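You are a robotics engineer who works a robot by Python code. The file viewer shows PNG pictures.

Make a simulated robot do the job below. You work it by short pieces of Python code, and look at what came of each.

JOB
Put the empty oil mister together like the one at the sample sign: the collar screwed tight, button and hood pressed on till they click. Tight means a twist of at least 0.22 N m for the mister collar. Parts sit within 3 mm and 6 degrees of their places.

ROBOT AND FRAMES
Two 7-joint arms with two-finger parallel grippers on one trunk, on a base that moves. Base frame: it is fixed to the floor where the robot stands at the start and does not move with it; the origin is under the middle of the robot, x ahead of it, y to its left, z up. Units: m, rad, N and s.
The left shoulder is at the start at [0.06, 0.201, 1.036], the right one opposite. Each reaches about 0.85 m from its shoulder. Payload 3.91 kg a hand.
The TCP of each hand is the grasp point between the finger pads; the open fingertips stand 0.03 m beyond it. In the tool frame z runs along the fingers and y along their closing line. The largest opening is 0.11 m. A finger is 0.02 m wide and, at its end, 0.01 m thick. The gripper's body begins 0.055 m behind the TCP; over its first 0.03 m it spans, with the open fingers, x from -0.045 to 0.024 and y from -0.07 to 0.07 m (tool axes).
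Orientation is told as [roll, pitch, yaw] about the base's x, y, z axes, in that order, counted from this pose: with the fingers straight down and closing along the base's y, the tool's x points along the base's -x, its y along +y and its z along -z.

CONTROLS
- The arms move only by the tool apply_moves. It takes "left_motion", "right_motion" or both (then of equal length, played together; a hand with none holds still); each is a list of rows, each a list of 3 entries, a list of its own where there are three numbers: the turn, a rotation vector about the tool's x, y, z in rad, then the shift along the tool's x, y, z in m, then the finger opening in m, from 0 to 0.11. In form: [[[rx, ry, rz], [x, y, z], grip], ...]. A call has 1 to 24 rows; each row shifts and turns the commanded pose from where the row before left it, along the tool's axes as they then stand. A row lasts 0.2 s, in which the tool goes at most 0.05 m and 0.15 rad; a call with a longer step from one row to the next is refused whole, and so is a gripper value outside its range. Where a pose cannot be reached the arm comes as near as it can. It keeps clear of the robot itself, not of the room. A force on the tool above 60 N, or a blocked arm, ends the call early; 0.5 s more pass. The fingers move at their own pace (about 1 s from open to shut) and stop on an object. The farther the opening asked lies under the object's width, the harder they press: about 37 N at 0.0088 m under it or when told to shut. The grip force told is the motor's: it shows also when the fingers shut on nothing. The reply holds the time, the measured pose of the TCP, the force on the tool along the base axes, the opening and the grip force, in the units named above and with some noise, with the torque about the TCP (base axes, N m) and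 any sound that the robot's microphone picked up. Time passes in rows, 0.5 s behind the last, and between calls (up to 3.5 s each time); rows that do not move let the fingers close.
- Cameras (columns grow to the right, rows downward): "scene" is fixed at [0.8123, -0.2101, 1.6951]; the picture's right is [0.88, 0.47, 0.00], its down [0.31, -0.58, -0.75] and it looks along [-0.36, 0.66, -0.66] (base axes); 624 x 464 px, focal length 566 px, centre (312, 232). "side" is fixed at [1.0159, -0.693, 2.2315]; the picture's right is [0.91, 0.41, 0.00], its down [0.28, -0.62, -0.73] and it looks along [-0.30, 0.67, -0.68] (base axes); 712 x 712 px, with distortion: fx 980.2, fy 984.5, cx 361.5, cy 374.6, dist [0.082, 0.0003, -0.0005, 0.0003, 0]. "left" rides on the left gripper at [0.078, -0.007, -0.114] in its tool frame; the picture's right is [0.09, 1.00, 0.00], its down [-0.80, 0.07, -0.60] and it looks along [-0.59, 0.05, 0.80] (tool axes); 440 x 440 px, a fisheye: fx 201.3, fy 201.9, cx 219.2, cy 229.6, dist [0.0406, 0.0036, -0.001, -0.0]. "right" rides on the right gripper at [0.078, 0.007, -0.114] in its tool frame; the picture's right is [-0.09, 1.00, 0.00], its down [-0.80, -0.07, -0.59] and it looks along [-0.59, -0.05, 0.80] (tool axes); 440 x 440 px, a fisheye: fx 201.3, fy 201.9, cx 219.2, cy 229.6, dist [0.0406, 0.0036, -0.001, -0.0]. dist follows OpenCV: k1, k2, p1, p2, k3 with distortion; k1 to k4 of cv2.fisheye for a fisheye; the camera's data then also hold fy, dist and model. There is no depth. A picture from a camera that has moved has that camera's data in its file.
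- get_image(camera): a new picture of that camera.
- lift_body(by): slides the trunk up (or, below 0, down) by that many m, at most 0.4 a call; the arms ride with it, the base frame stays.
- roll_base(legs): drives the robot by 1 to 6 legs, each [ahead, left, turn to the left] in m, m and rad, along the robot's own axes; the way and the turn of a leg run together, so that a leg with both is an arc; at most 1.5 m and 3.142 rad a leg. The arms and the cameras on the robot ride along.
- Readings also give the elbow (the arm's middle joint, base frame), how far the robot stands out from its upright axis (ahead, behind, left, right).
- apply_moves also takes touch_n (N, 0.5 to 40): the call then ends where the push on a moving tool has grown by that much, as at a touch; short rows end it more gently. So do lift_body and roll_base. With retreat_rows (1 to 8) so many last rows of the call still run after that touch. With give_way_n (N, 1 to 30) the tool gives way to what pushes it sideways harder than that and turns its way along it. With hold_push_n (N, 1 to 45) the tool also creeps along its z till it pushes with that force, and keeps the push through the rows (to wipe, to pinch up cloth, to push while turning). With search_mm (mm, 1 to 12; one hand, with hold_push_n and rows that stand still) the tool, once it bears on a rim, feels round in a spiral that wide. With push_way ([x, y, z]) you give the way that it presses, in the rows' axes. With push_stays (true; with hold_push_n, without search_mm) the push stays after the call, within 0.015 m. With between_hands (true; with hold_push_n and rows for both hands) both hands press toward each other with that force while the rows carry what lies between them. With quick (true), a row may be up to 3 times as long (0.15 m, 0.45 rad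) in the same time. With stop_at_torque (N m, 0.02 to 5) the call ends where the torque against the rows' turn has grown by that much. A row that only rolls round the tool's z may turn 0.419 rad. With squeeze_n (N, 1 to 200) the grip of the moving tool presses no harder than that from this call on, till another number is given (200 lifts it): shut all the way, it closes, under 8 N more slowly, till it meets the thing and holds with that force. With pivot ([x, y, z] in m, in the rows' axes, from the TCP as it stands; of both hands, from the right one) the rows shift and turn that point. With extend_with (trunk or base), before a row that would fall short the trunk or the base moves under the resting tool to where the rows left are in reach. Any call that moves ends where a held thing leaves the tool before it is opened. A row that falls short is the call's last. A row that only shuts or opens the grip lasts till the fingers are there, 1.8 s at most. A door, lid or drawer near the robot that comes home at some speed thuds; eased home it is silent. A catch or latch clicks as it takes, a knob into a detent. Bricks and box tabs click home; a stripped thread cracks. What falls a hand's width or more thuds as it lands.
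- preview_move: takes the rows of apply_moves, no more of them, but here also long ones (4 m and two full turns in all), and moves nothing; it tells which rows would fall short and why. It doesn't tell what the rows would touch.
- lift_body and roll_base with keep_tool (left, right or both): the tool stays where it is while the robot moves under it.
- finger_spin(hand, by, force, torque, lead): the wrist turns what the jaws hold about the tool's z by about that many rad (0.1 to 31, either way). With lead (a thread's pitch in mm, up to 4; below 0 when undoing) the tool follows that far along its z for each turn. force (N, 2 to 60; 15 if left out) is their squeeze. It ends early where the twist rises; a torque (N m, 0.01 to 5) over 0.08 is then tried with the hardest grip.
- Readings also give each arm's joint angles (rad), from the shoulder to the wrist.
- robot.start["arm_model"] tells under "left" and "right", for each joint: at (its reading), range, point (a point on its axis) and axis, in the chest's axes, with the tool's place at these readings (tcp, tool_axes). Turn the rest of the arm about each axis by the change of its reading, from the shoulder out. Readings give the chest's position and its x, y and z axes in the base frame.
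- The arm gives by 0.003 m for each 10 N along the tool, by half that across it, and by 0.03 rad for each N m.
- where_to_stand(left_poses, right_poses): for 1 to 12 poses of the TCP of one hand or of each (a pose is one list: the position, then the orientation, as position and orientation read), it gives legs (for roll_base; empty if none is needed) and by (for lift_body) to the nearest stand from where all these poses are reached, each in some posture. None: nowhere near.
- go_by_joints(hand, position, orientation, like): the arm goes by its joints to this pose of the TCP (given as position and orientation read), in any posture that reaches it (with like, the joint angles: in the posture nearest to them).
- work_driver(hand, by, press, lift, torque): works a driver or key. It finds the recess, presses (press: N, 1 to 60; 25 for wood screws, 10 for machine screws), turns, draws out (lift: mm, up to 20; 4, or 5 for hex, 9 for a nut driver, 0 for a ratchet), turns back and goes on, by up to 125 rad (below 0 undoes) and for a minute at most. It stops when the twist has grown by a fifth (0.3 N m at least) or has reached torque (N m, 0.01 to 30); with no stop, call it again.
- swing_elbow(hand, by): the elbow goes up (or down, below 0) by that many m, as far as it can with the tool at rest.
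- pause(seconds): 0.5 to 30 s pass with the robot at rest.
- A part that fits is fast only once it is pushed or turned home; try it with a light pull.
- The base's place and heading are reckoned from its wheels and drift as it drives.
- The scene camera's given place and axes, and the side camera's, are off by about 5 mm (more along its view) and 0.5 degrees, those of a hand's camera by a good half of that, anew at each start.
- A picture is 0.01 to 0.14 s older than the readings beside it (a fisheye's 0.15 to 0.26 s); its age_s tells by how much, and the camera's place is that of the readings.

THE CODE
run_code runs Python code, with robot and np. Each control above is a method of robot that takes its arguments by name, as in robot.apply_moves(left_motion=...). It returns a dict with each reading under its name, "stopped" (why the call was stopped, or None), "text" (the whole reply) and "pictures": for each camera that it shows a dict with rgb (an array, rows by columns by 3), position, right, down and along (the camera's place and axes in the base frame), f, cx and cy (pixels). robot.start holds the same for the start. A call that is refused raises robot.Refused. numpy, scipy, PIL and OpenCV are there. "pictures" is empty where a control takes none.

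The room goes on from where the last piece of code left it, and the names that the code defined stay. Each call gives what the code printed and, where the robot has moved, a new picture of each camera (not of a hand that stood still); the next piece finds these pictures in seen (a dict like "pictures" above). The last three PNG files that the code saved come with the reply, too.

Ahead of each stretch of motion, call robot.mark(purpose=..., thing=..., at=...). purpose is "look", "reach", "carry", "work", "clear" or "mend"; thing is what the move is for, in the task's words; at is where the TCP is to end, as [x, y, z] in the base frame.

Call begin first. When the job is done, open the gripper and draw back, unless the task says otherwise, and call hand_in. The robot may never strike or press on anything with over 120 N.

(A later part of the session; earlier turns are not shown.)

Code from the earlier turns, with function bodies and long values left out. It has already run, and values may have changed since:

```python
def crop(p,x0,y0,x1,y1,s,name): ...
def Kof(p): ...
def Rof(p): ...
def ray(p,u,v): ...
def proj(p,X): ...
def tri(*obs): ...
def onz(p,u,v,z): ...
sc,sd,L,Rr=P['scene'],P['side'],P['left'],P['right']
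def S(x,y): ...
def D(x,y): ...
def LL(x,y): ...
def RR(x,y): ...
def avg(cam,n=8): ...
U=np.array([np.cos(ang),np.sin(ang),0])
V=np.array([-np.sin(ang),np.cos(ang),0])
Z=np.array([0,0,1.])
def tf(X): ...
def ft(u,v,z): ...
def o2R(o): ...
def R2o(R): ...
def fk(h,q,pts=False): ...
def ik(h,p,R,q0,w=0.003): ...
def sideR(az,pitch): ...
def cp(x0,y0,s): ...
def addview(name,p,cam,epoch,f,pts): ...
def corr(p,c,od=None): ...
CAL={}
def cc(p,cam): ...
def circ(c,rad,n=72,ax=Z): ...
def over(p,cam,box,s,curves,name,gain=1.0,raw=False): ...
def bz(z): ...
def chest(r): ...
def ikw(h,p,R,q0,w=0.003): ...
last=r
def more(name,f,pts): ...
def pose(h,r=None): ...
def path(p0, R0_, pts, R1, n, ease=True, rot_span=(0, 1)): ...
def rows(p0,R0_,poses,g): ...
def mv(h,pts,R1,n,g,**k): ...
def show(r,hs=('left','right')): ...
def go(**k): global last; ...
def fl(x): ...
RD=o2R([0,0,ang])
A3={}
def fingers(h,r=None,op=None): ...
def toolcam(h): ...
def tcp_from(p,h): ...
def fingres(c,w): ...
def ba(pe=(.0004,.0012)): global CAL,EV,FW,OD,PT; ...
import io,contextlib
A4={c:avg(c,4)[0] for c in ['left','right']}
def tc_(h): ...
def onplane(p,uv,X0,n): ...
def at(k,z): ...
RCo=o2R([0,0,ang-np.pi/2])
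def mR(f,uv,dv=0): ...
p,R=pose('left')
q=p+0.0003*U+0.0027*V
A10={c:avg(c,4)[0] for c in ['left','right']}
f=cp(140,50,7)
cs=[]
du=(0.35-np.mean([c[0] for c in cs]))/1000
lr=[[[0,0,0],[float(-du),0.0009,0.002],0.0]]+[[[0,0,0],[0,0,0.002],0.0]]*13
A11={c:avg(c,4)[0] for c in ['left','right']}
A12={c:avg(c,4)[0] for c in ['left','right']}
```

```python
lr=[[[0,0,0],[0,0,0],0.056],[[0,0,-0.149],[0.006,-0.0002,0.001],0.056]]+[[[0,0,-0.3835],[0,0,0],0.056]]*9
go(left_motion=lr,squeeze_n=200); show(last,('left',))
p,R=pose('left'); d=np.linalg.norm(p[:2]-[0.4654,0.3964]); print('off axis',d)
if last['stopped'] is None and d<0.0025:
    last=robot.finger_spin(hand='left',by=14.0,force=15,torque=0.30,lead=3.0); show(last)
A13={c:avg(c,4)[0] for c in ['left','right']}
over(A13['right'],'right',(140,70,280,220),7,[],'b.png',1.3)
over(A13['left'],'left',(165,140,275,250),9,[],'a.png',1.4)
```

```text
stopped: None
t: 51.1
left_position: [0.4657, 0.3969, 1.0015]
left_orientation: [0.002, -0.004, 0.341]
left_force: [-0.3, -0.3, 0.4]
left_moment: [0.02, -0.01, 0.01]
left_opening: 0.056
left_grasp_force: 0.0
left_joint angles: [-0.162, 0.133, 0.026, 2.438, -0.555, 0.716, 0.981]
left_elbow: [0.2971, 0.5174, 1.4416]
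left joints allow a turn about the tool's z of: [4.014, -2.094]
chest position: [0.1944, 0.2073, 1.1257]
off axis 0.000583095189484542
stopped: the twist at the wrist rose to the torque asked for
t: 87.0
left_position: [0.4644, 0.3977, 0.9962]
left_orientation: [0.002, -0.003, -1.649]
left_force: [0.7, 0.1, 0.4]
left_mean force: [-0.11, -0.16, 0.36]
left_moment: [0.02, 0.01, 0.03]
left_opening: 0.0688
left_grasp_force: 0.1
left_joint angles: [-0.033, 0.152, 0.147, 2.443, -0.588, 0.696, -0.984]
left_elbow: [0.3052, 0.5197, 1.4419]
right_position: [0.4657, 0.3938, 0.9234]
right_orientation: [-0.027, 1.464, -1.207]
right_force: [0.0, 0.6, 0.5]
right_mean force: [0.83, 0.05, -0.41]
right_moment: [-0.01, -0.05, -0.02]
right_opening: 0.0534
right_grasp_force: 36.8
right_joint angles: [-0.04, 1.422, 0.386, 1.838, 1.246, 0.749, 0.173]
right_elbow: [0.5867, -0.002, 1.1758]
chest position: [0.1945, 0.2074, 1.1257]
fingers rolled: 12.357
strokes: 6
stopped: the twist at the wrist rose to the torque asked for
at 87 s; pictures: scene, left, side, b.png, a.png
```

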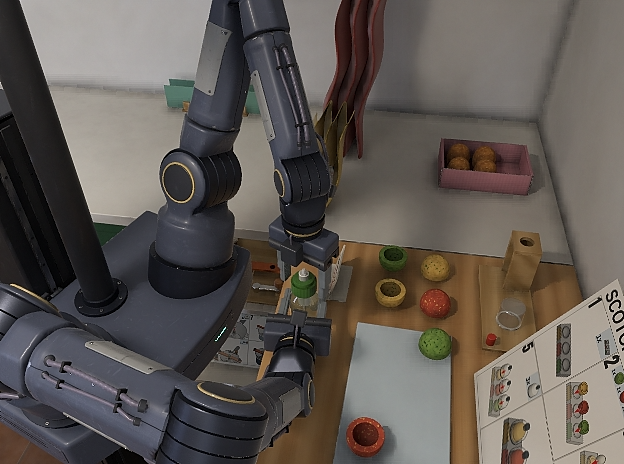

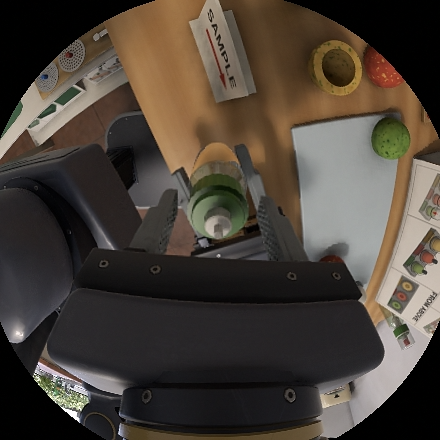

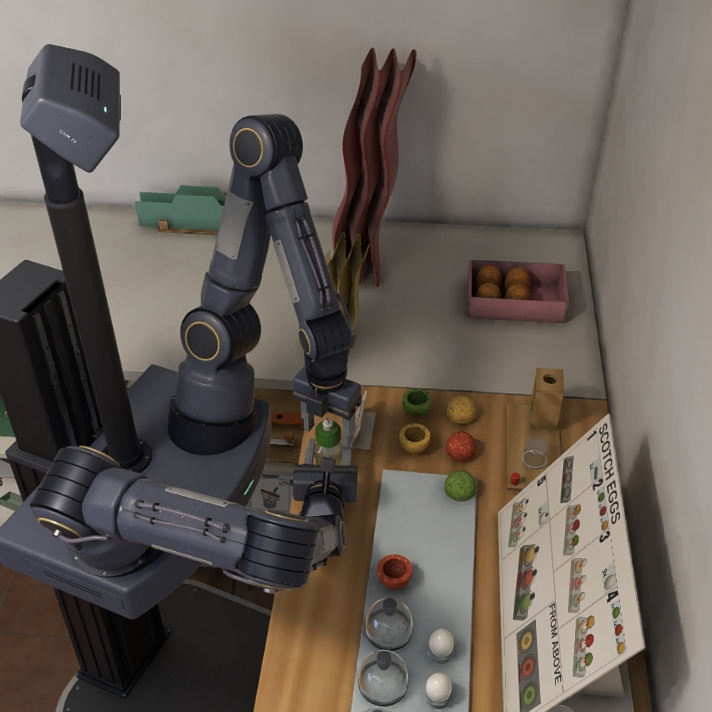

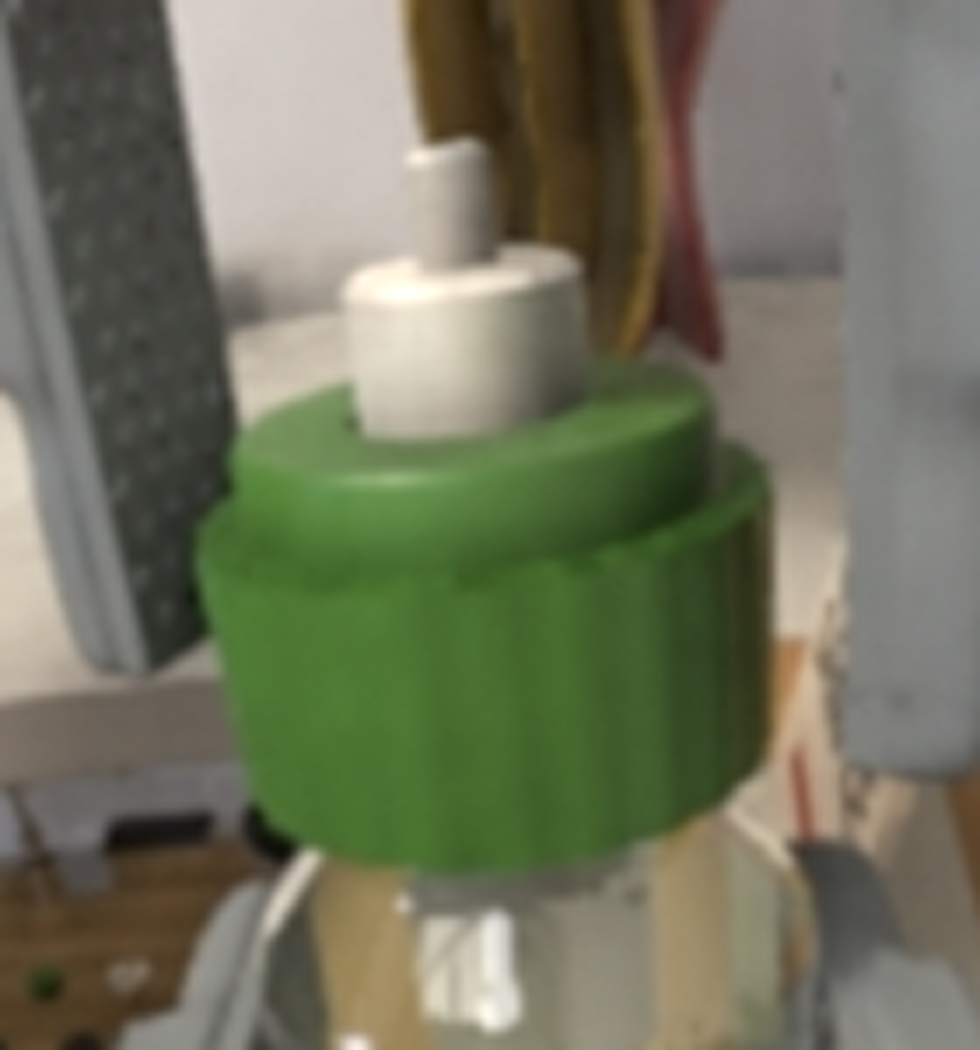

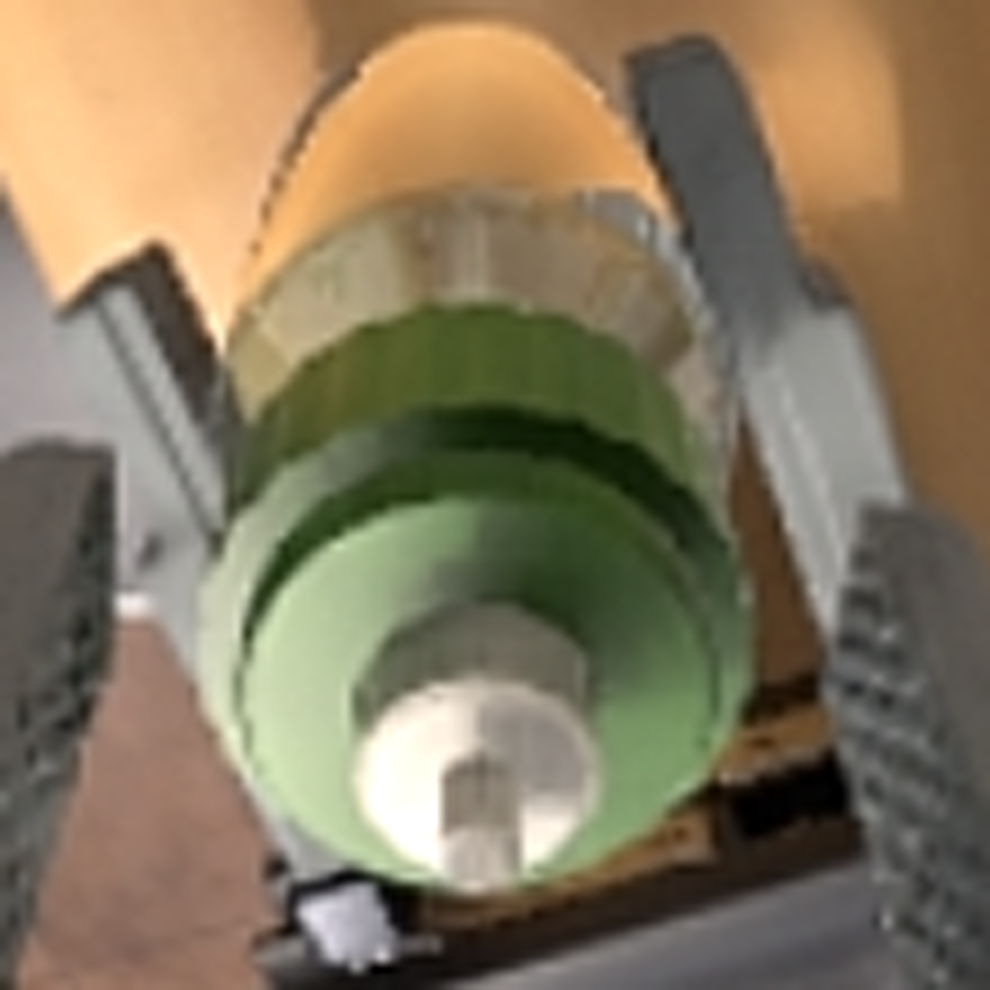

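```python
f=cp(140,70,7)
for n,a,b in [('collar top',(229,462),(712,392)),('shoulder',(196,552),(771,480)),('stem',(407,158),(490,145)),('turret',(341,292),(585,265))]:
    A_,B_=mR(f,a),mR(f,b); print(n,'centre',((A_+B_)/2).round(2),'diff',(B_-A_).round(2))
print('card edge',tf(tri((cc(A3['left'],'left'),74,99),(cc(A4['left'],'left'),53,100),(cc(sc,'scene'),474,374))[0]))
BU=at('but',0)
p,R=pose('left')
ps=path(p,R,[p+0.13*Z,p+0.12*Z+0.08*U,BU+1.09*Z-0.03*U,BU+1.02*Z,BU+0.932*Z],RD,20,rot_span=(0.02,0.93))
lr=rows(p,R,ps,[0.069]*6+[0.05]+[0.032]*13)
for a,b in ps: print(tf(a),round(R2o(b)[2],2))
mx=max(np.linalg.norm(x[0]) for x in lr)
pv=robot.preview_move(left_motion=lr)['text']; print(pv,mx, max(np.linalg.norm(x[1]) for x in lr))
```

```text
collar top centre [ -0.58 985.32] diff [37.91  0.97]
shoulder centre [ -0.38 978.02] diff [46.53  0.28]
stem centre [   0.26 1006.2 ] diff [6.01 0.24]
turret centre [  0.23 996.67] diff [18.17 -0.14]
card edge [ 0.3732 -0.2981  0.8622]
[ 0.0627 -0.2316  1.0034] -1.65
[ 0.0636 -0.2316  1.0173] -1.6
[ 0.0668 -0.2315  1.0357] -1.51
[ 0.0752 -0.2315  1.0565] -1.41
[ 0.0921 -0.2313  1.0755] -1.3
[ 0.1172 -0.231   1.0881] -1.17
[ 0.1468 -0.2305  1.094 ] -1.04
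[ 0.1785 -0.23    1.0949] -0.89
[ 0.211  -0.2294  1.0921] -0.75
[ 0.2437 -0.2288  1.0862] -0.6
[ 0.2757 -0.2282  1.0776] -0.45
[ 0.3063 -0.2276  1.0662] -0.3
[ 0.3346 -0.2271  1.052 ] -0.16
[ 0.3594 -0.2266  1.0347] -0.03
[ 0.3791 -0.2263  1.0146] 0.1
[ 0.3925 -0.226   0.9928] 0.21
[ 0.3997 -0.2259  0.9715] 0.32
[ 0.4026 -0.2259  0.9531] 0.34
[ 0.4035 -0.2259  0.9392] 0.34
[ 0.4036 -0.2259  0.932 ] 0.34
every row is in reach 0.14872181503329804 0.03317293653574561
at 87 s; pictures: scene, side
```

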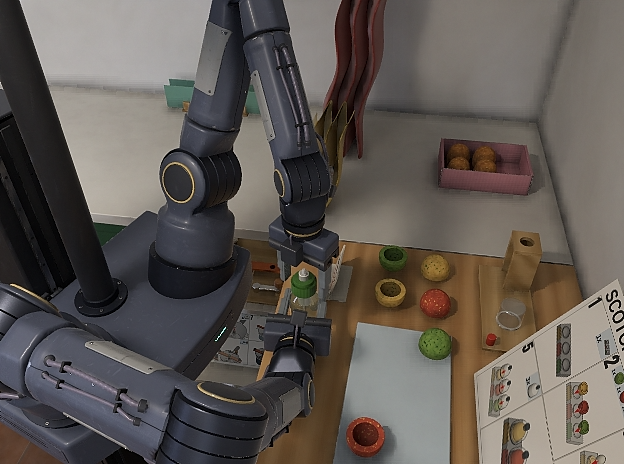

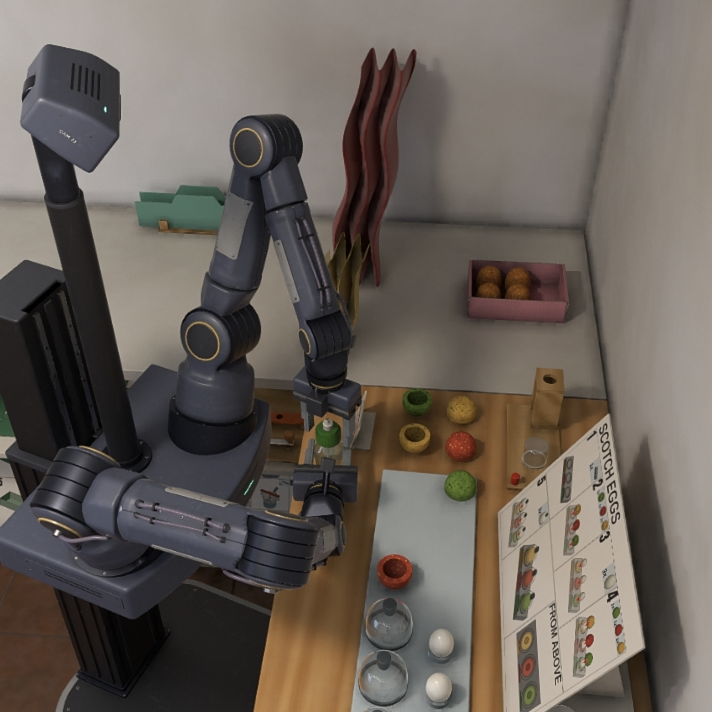

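```python
print('card top',tf(tri((cc(sc,'scene'),618,279),(cc(sd,'side'),608,414))[0]))
p,R=pose('left')
ps=path(p,R,[p+0.13*Z,p+0.11*Z+0.05*U,BU+1.06*Z-0.03*U,BU+1.0*Z,BU+0.932*Z],RCo,16,rot_span=(0.1,0.8))
lr=rows(p,R,ps,[0.069]*5+[0.05]+[0.032]*10)
pv=robot.preview_move(left_motion=lr)['text']; print(pv)
if 'every row' in pv:
    robot.mark(purpose="reach",thing="button",at=fl(BU+0.9025*Z))
    show(go(left_motion=lr),('left',))
    A14={c:avg(c,4)[0] for c in ['left']}
    cur=[circ(at('but',0.886),0.0075,14),circ(at('but',0.8675),0.0075,14),circ(at('hoodb',0.868),0.0225,30),circ(at('hoodt',0.909),0.0215,30)]
    over(A14['left'],'left',(170,90,310,240),7,cur,'a.png',1.4)
    print(tcp_from(A14['left'],'left')[0])
```

```text
card top [ 0.5205 -0.303   1.1251]
every row is in reach
stopped: None
t: 90.7
left_position: [0.7852, 0.5142, 0.9329]
left_orientation: [0.003, -0.001, -1.232]
left_force: [-0.4, 0.2, 0.9]
left_moment: [0.03, -0.05, -0.02]
left_opening: 0.0319
left_grasp_force: 0.0
left_joint angles: [0.187, 0.911, 0.014, 1.19, -0.424, 1.012, -1.187]
left_elbow: [0.5163, 0.5257, 1.3019]
left joints allow a turn about the tool's z of: [2.094, -4.887]
chest position: [0.195, 0.2073, 1.1247]
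[0.7857 0.5154 0.9318]
at 91 s; pictures: scene, left, side, a.png
```

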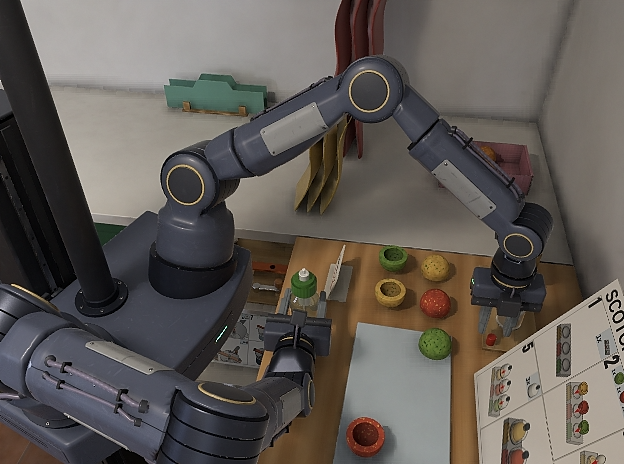

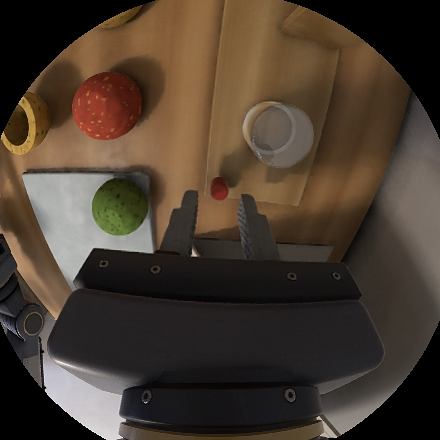

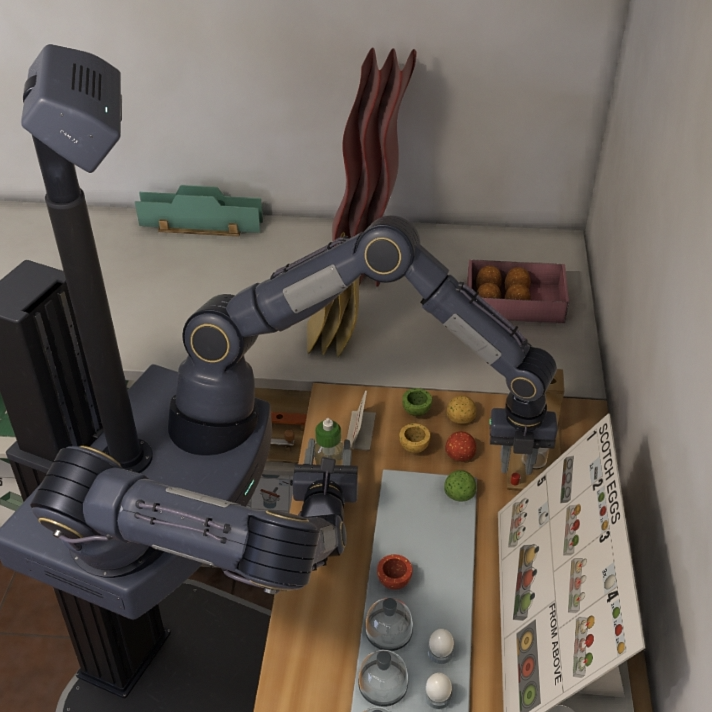

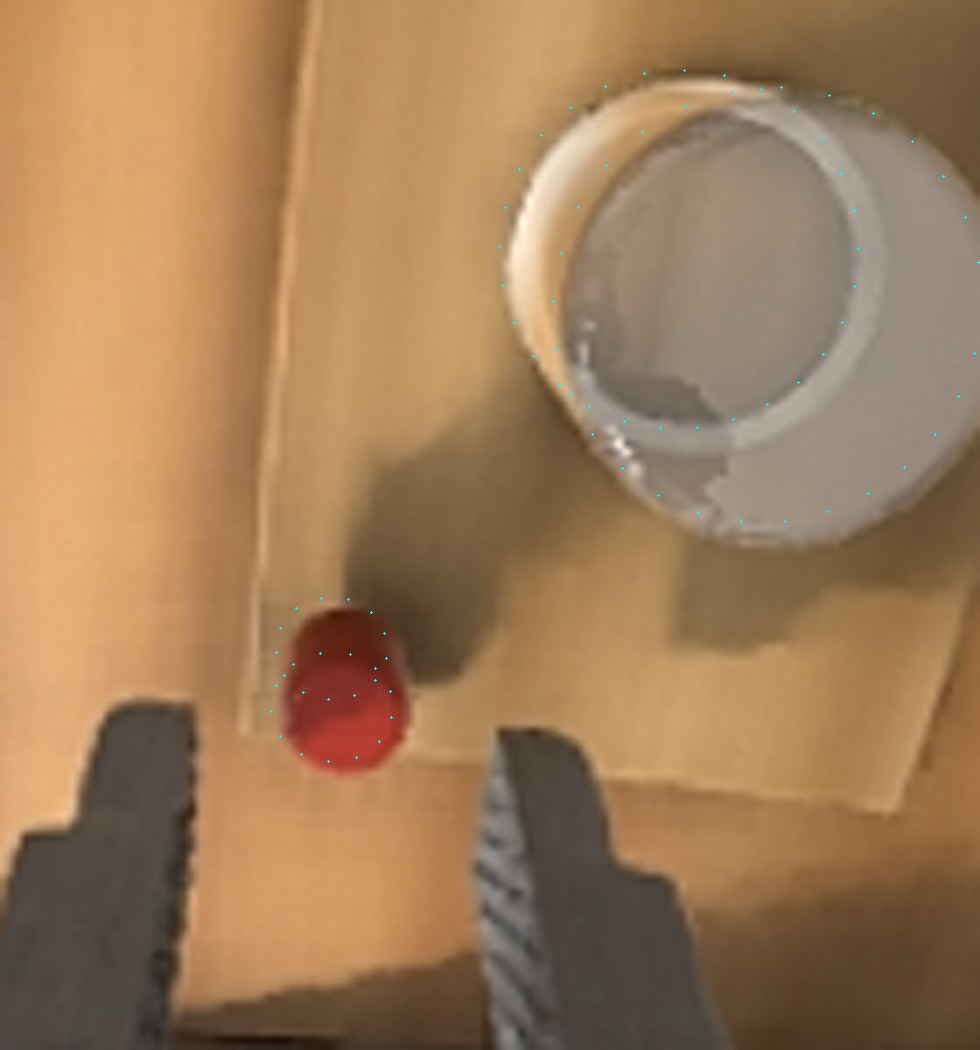

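```python
f=cp(170,90,7)
addview('L14',A14['left'],'left',1,f,dict(but=(346,715),t2=(241,733),t3=(899,813),hoodb=(695,265),hoodt=(787,323)))
with contextlib.redirect_stdout(io.StringIO()): 
    keep=(dict(CAL),OD.copy(),dict(PT)); ba(pe=(.0007,.0015)); PT2=dict(PT); CAL2=dict(CAL); CAL,OD,PT=keep
for k in('but','t2','t3','hoodb','hoodt'): print(k,PT2[k])
o=onz(tc_('left'),*f(346,715),0.0455); print(o, onz(corr(toolcam('left'),CAL2['left']),*f(346,715),0.0455))
p,R=pose('left'); q=p+R[:,0]*o[0]+R[:,1]*o[1]
go(left_motion=mv('left',[q-0.012*Z,q-0.029*Z],None,4,0.027)); show(last,('left',))
if last['stopped'] is None and np.linalg.norm(last['left_force'])<4:
    go(left_motion=[[[0,0,0],[0,0,0],0.0]],squeeze_n=200); show(last,('left',))
A15={c:avg(c,4)[0] for c in ['left']}
over(A15['left'],'left',(180,165,260,245),11,[],'a.png',1.5)
```

```text
but [0.7844 0.5171 0.8859]
t2 [0.7766 0.5    0.8657]
t3 [0.8691 0.53   0.8679]
hoodb [0.801  0.5837 0.8704]
hoodt [0.8007 0.5835 0.9086]
[0.0014 0.0005 0.0455] [0.0015 0.0004 0.0455]
stopped: None
t: 91.7
left_position: [0.7832, 0.5167, 0.9024]
left_orientation: [0.001, -0.001, -1.234]
left_force: [0.4, -0.3, -0.1]
left_moment: [-0.02, 0.01, 0.01]
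left_opening: 0.0268
left_grasp_force: 0.0
left_joint angles: [0.206, 0.962, 0.009, 1.187, -0.431, 0.962, -1.187]
left_elbow: [0.5258, 0.5254, 1.2875]
left joints allow a turn about the tool's z of: [2.094, -4.887]
chest position: [0.1951, 0.2073, 1.1247]
stopped: None
t: 92.5
left_position: [0.7858, 0.5162, 0.9036]
left_orientation: [0.001, -0.001, -1.234]
left_force: [0.3, 0.8, -0.7]
left_mean force: [-0.06, 0.02, 0.04]
left_moment: [0.01, -0.03, 0.01]
left_opening: 0.0147
left_grasp_force: 37.2
left_joint angles: [0.206, 0.963, 0.009, 1.182, -0.429, 0.965, -1.187]
left_elbow: [0.5236, 0.5258, 1.2859]
left joints allow a turn about the tool's z of: [2.094, -4.887]
chest position: [0.1951, 0.2073, 1.1247]
at 93 s; pictures: scene, left, side, a.png
```

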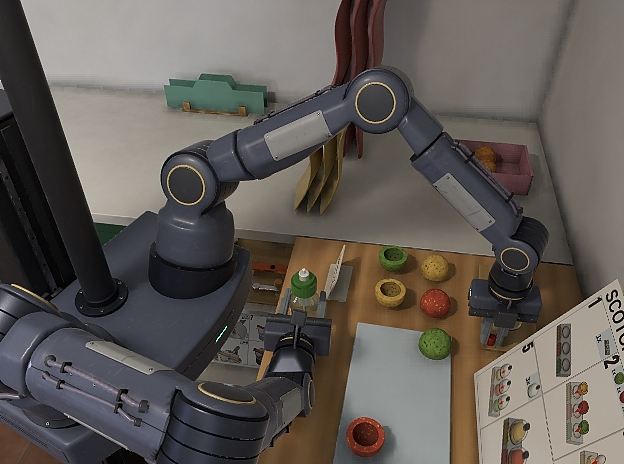

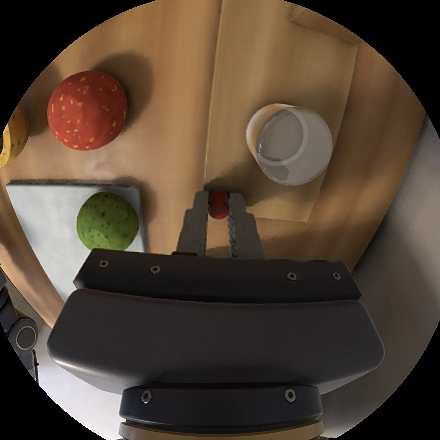

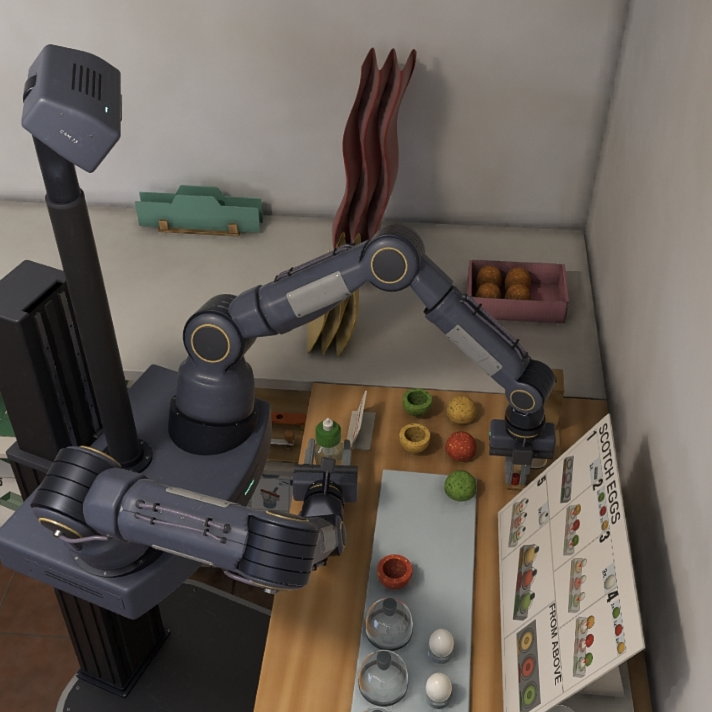

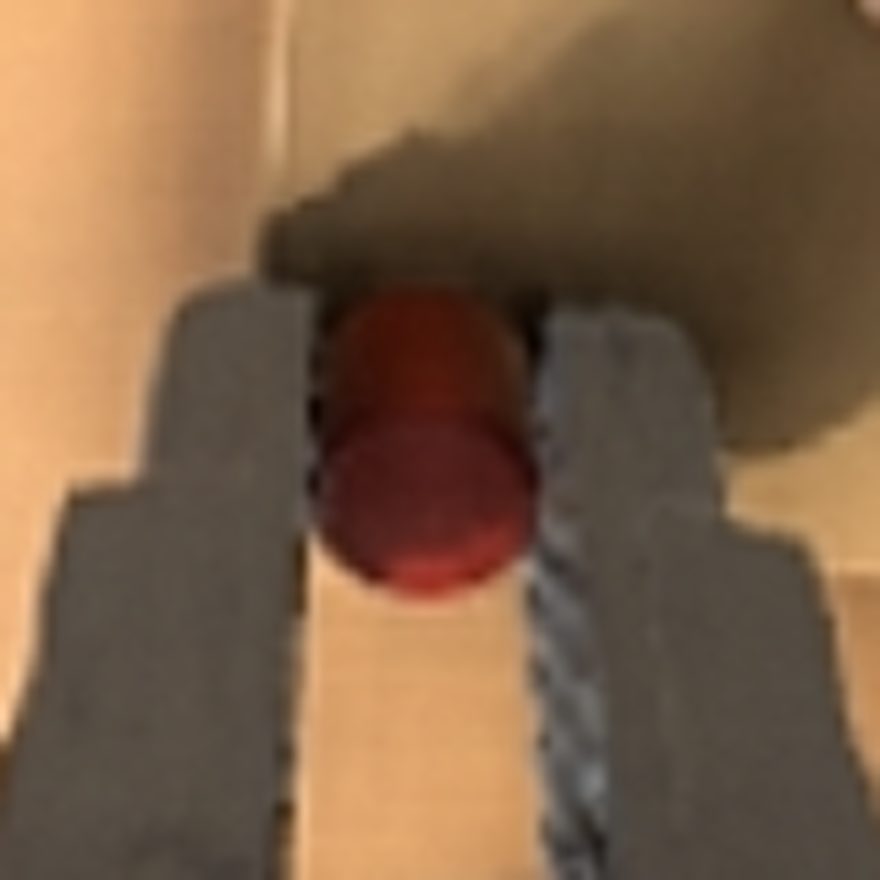

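```python
AX=np.array([0.4656,0.3965,0])
p,R=pose('left'); T=AX+1.061*Z
ps=path(p,R,[p+0.08*Z,p+0.16*Z-0.08*U,T+0.05*Z+0.05*U,T+0.04*Z,T],RD,21,rot_span=(0.27,0.95))
lr=rows(p,R,ps,0.0)
for a,b in ps[5:11]: print(tf(a),round(R2o(b)[2],2))
mx=max(np.linalg.norm(x[0]) for x in lr)
pv=robot.preview_move(left_motion=lr)['text']; print(pv,mx)
if 'every row' in pv and mx<0.15:
    robot.mark(purpose="carry",thing="button onto the pump's stem",at=fl(AX+1.035*Z))
    show(go(left_motion=lr),('left',))
    A16={c:avg(c,6)[0] for c in ['left','right']}
    over(A16['right'],'right',(160,25,250,135),10,[],'b.png',1.3)
    over(A16['left'],'left',(180,145,260,225),12,[],'a.png',1.3)
    print(tcp_from(A16['left'],'left')[0])
```

```text
[ 0.3644 -0.2278  0.9883] -1.23
[ 0.3454 -0.2281  1.0049] -1.21
[ 0.3236 -0.2284  1.0203] -1.07
[ 0.2998 -0.2288  1.0343] -0.93
[ 0.2746 -0.2293  1.0469] -0.78
[ 0.2486 -0.2298  1.058 ] -0.63
every row is in reach 0.1503271164043106
at 93 s; pictures: scene, side
```

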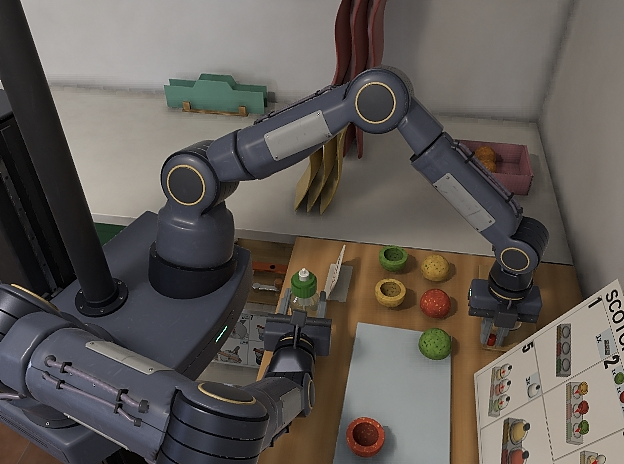

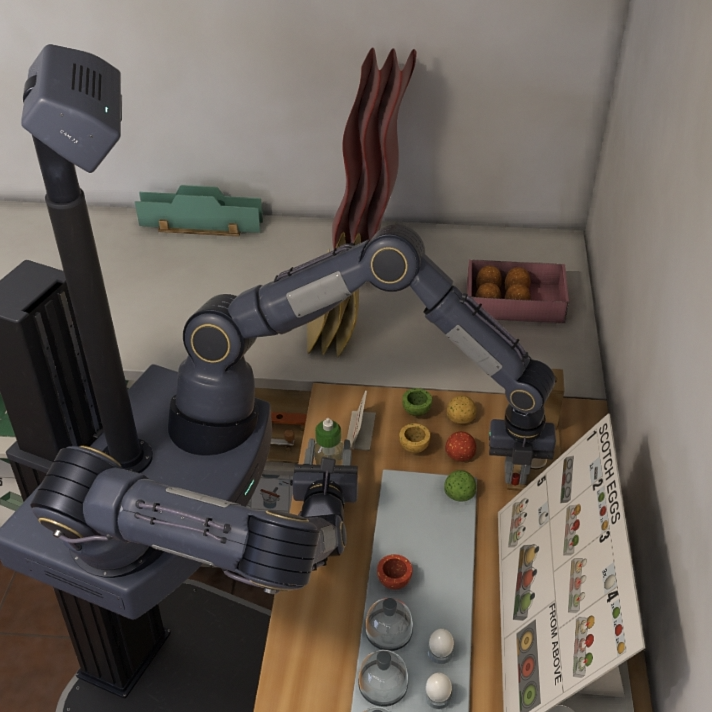

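```python
ps=path(p,R,[p+0.08*Z,p+0.16*Z-0.08*U,T+0.05*Z+0.05*U,T+0.04*Z,T],RD,21,rot_span=(0.23,0.94))
lr=rows(p,R,ps,0.0)
robot.mark(purpose="carry",thing="button onto the pump's stem",at=fl(AX+1.035*Z))
show(go(left_motion=lr),('left',))
A16={c:avg(c,6)[0] for c in ['left','right']}
over(A16['right'],'right',(160,25,250,135),10,[],'b.png',1.3)
over(A16['left'],'left',(180,145,260,225),12,[],'a.png',1.3)
print(tcp_from(A16['left'],'left')[0])
```

```text
stopped: None
t: 97.1
left_position: [0.4646, 0.3975, 1.0584]
left_orientation: [0.001, 0.002, 0.345]
left_force: [-0.4, 0.1, -0.1]
left_moment: [0.01, -0.03, -0.03]
left_opening: 0.0147
left_grasp_force: 36.5
left_joint angles: [-0.337, -0.035, -0.065, 2.347, -0.417, 0.97, 0.881]
left_elbow: [0.2453, 0.5267, 1.4413]
left joints allow a turn about the tool's z of: [3.84, -2.094]
chest position: [0.195, 0.2075, 1.1254]
[0.4643 0.3963 1.0596]
at 97 s; pictures: scene, left, side, b.png, a.png
```

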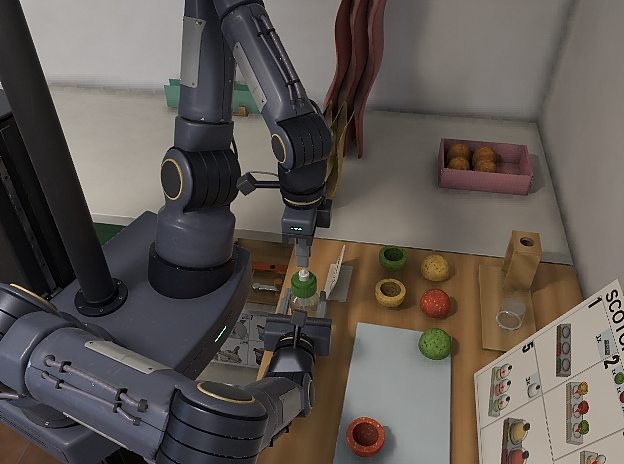

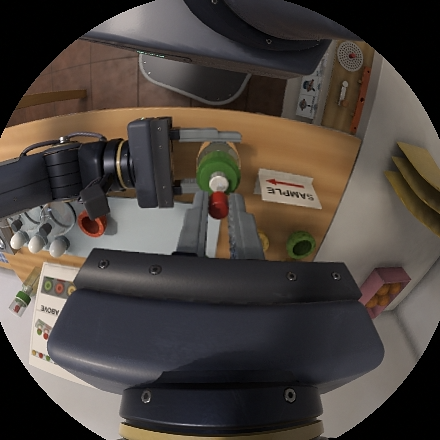

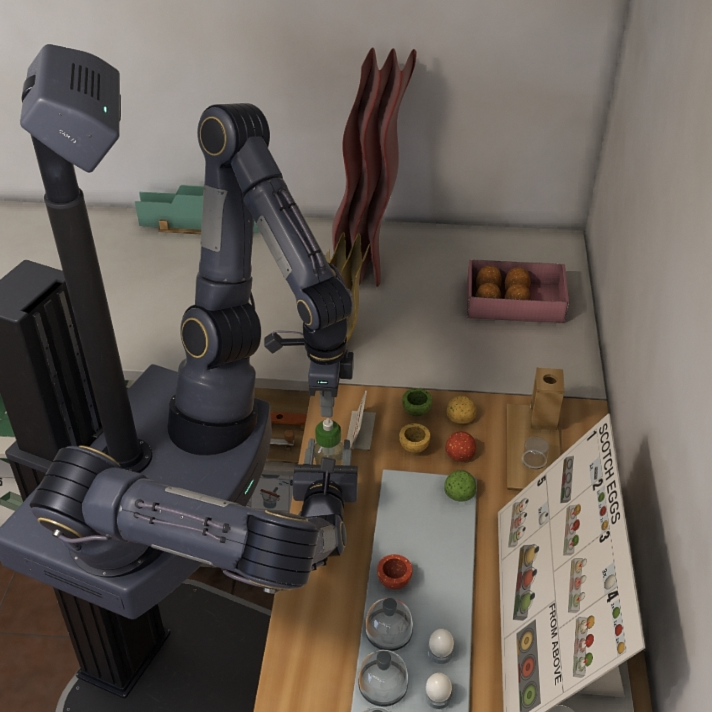

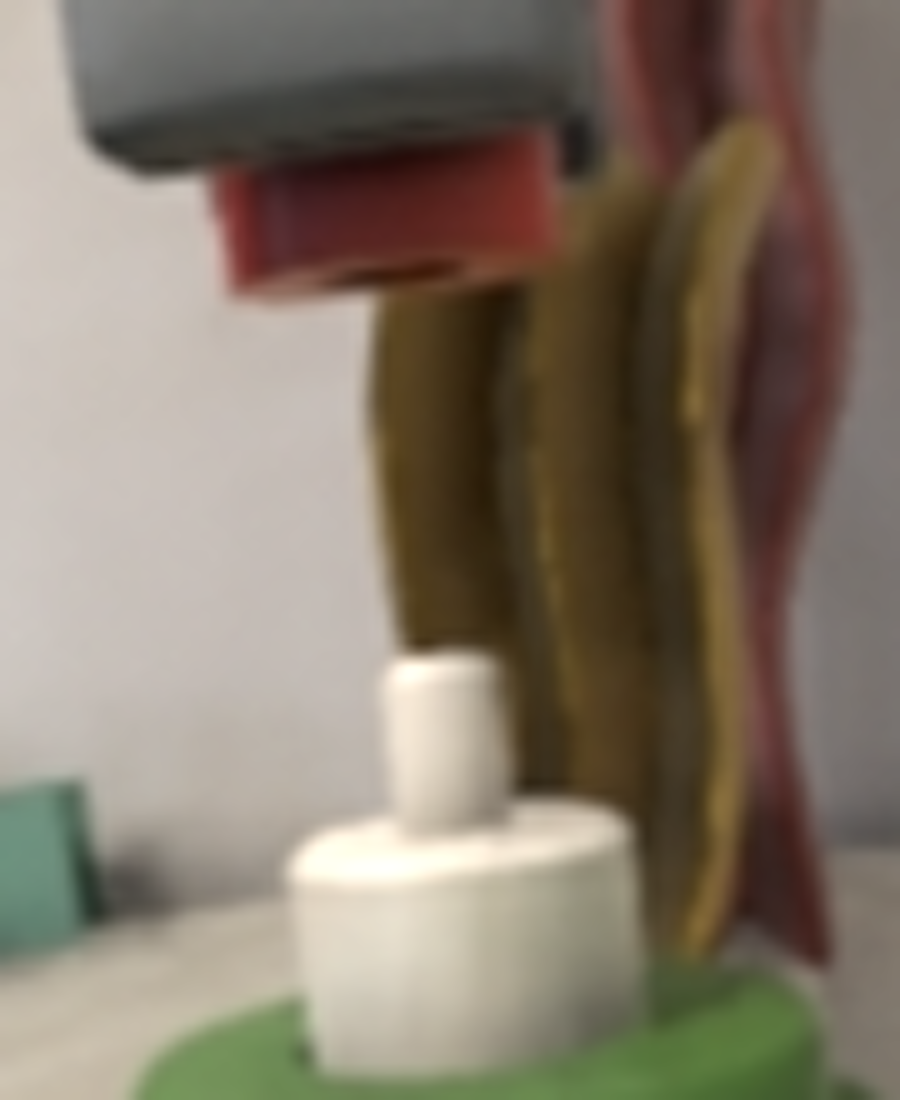

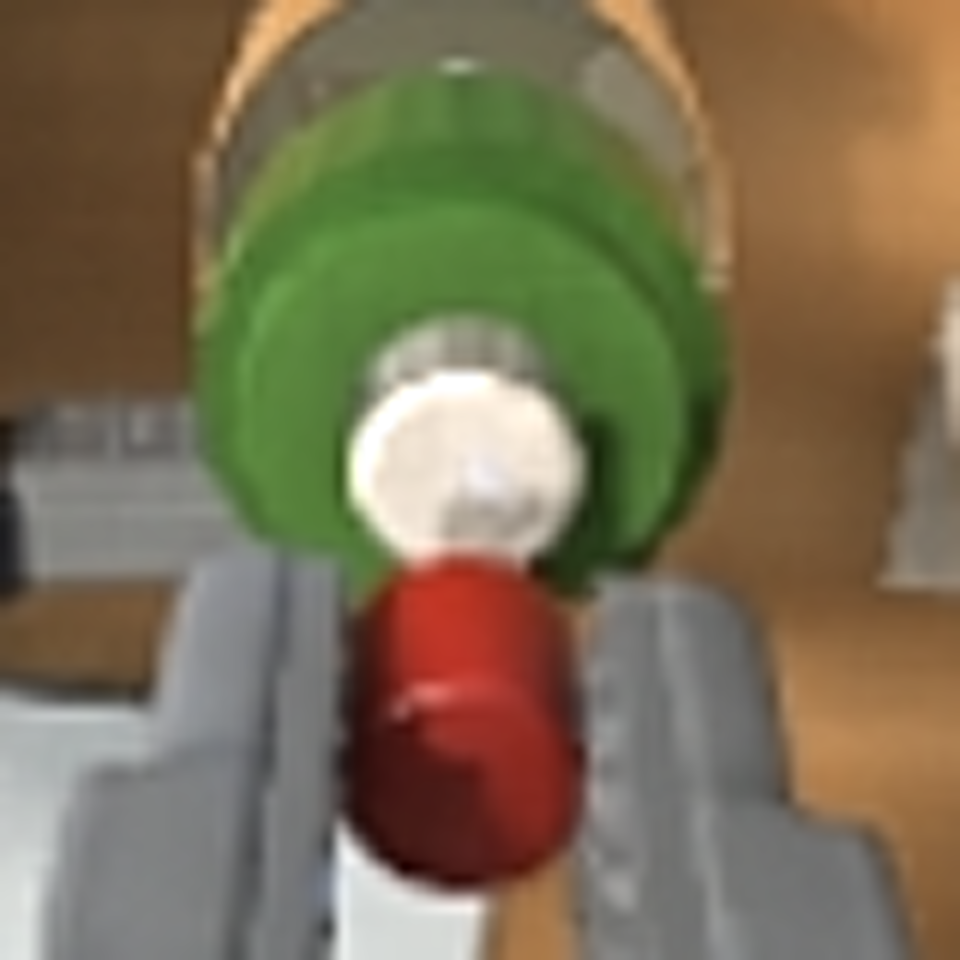

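```python
f=cp(160,25,10); c={}
for n,a,b in [('button',(232,300),(566,255)),('button up',(210,175),(556,130)),('stem',(380,668),(503,657)),('turret',(288,868),(635,828))]:
    A_,B_=mR(f,a),mR(f,b); c[n]=(A_+B_)/2; print(n,'centre',c[n].round(2),'diff',(B_-A_).round(2))
f=cp(180,145,12); t_=onz(tc_('left'),*f(467,468),0.0625); b_=onz(tc_('left'),*f(463,787),0.018); print(t_,b_)
du=(c['stem'][0]-c['button'][0])/1000; dv=t_[1]-b_[1]; gap=(c['button'][1]-c['stem'][1])/1000; print(du,dv,gap)
go(left_motion=[[[0,0,0],[float(-du),float(dv),0.005],0.0],[[0,0,0],[0,0,0.005],0.0],[[0,0,0],[0,0,float(gap-0.013)],0.0]]); show(last,('left',))
A17={c:avg(c,6)[0] for c in ['left','right']}
over(A17['right'],'right',(160,45,250,135),11,[],'b.png',1.3)
over(A17['left'],'left',(180,145,260,225),12,[],'a.png',1.2)
```

```text
button centre [   0.43 1026.35] diff [15.99  0.3 ]
button up centre [   0.37 1032.78] diff [16.33  0.23]
stem centre [   0.31 1006.41] diff [ 6.18 -0.18]
turret centre [  0.22 996.67] diff [18.1  -0.05]
[0.0017 0.0001 0.0625] [-0.0007 -0.0002  0.018 ]
-0.00012524517498009068 0.0003206051617562133 0.019943597635329866
stopped: None
t: 98.0
left_position: [0.4644, 0.3965, 1.0426]
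left_orientation: [0.001, 0.0, 0.343]
left_force: [-0.2, 0.3, 0.1]
left_moment: [0.01, -0.01, 0.03]
left_opening: 0.0147
left_grasp_force: 37.1
left_joint angles: [-0.325, 0.009, -0.075, 2.377, -0.442, 0.897, 0.897]
left_elbow: [0.2576, 0.5255, 1.4408]
left joints allow a turn about the tool's z of: [3.84, -2.094]
chest position: [0.1951, 0.2074, 1.1254]
at 98 s; pictures: scene, left, side, b.png, a.png
```

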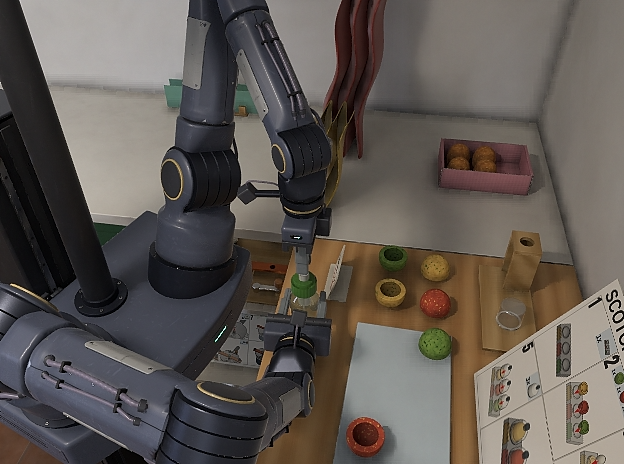

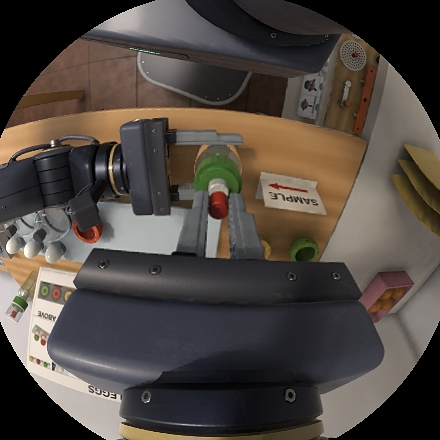

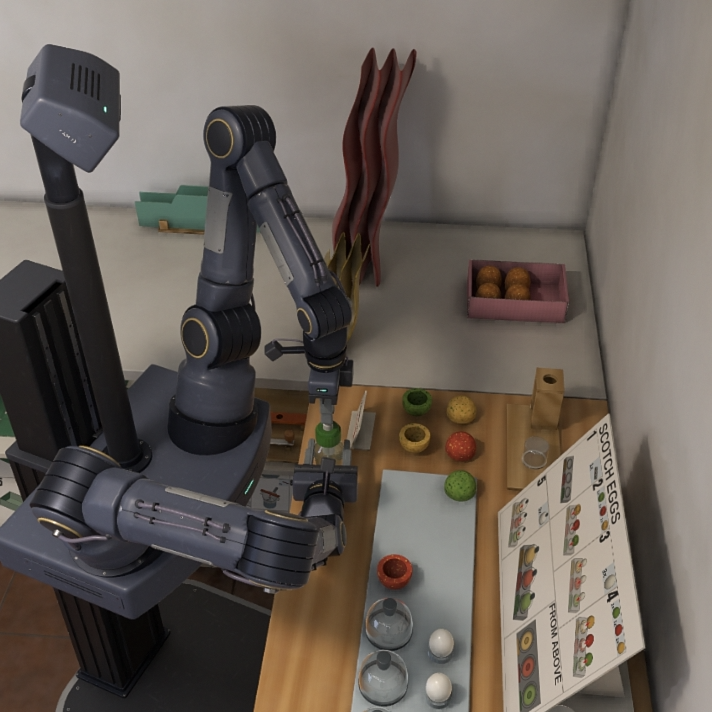

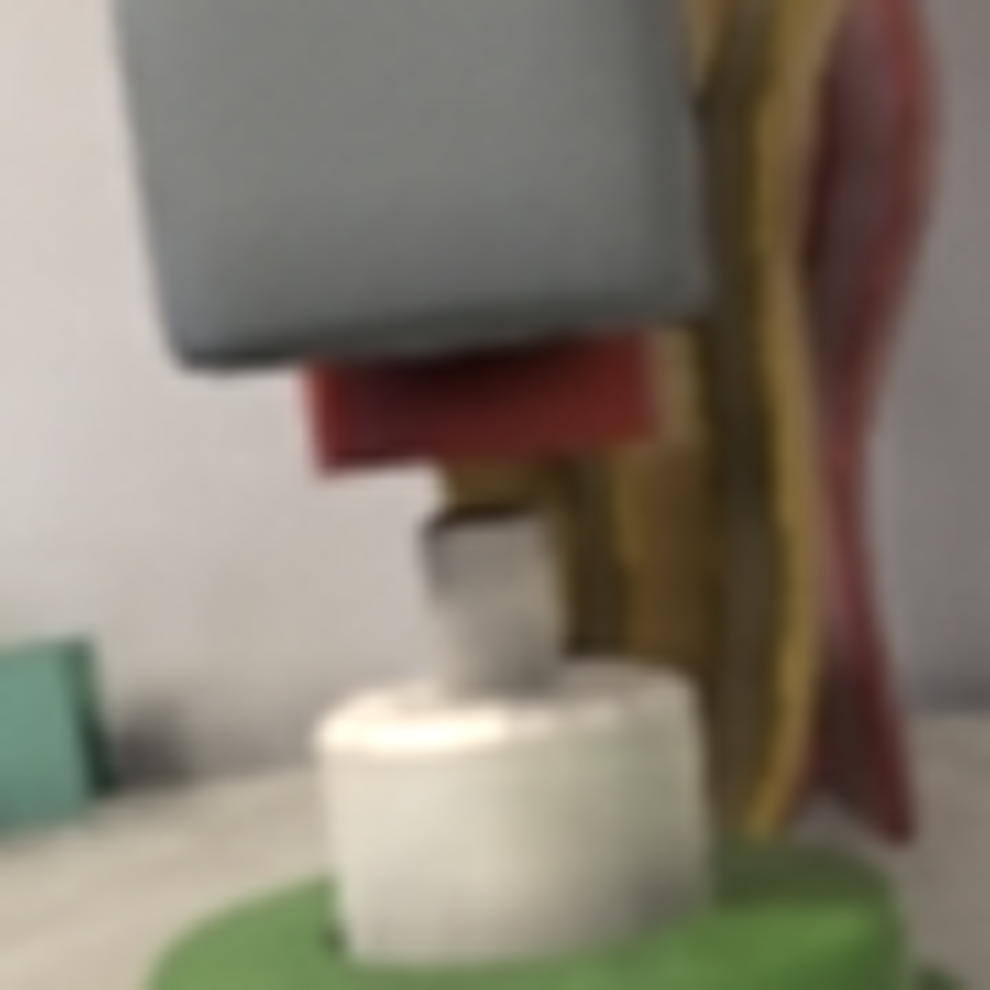

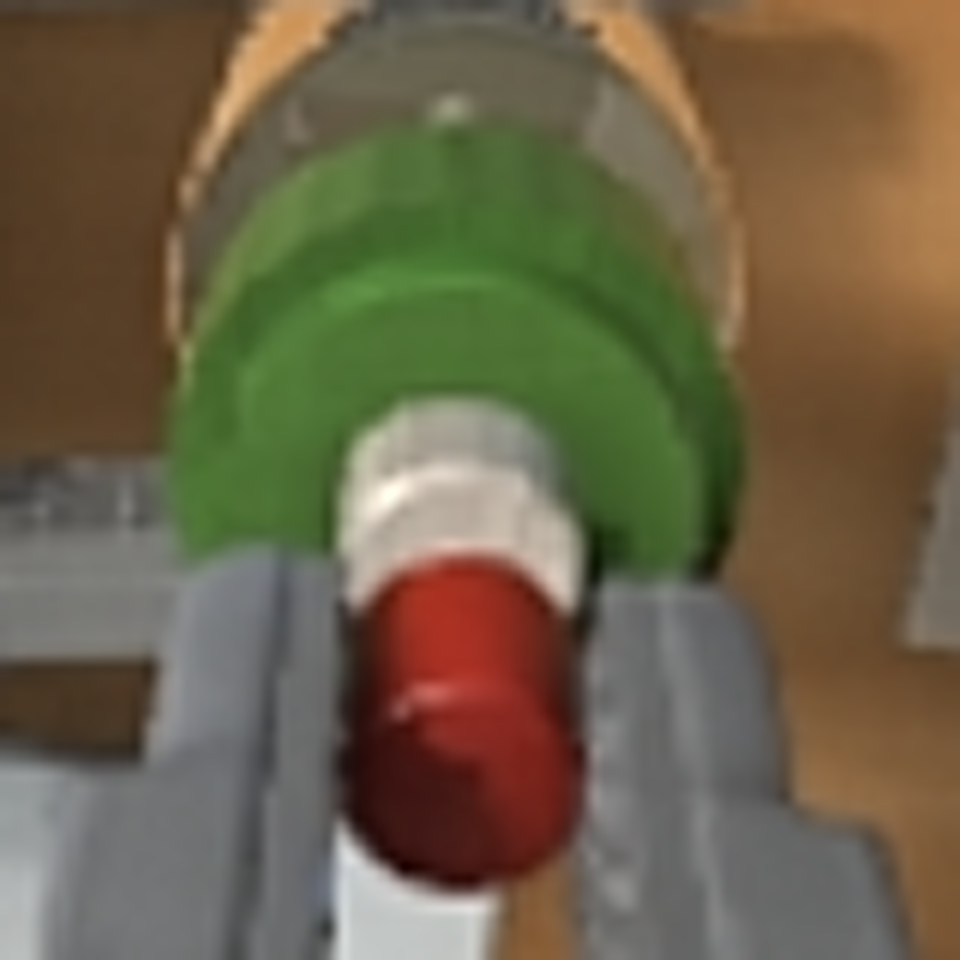

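```python
robot.mark(purpose="work",thing="press the button on till it clicks",at=fl(AX+1.031*Z))
show(go(left_motion=[[[0,0,0],[0.0005,-0.0001,0.0015],0.0]]+[[[0,0,0],[0,0,0.0015],0.0]]*14,touch_n=20))
A18={c:avg(c,6)[0] for c in ['left','right']}
over(A18['right'],'right',(160,45,250,135),11,[],'b.png',1.3)
over(A18['left'],'left',(180,145,260,225),12,[],'a.png',1.2)
```

```text
stopped: stopped in row 12 (left hand): the force on the tool changed by as much as was asked; the commanded pose now lies on the row's line, as far along as the tool got
t: 100.9
left_position: [0.4638, 0.3966, 1.0349]
left_orientation: [0.001, 0.0, 0.343]
left_force: [-0.9, 0.3, 2.5]
left_moment: [0.02, 0.0, 0.0]
left_opening: 0.0147
left_grasp_force: 36.8
left_joint angles: [-0.316, 0.03, -0.08, 2.391, -0.456, 0.859, 0.906]
left_elbow: [0.2652, 0.5209, 1.4472]
right_position: [0.4655, 0.3937, 0.9233]
right_orientation: [-0.005, 1.465, -1.187]
right_force: [-0.6, -0.1, 2.3]
right_moment: [0.01, -0.07, -0.02]
right_opening: 0.0534
right_grasp_force: 36.1
right_joint angles: [-0.04, 1.422, 0.386, 1.838, 1.244, 0.749, 0.171]
right_elbow: [0.5867, -0.002, 1.1758]
left joints allow a turn about the tool's z of: [3.84, -2.094]
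chest position: [0.1947, 0.2073, 1.1253]
heard: snap
stopped in row 12 (left hand): the force on the tool changed by as much as was asked; the commanded pose now lies on the row's line, as far along as the tool got
at 101 s; pictures: scene, left, side, b.png, a.png
```

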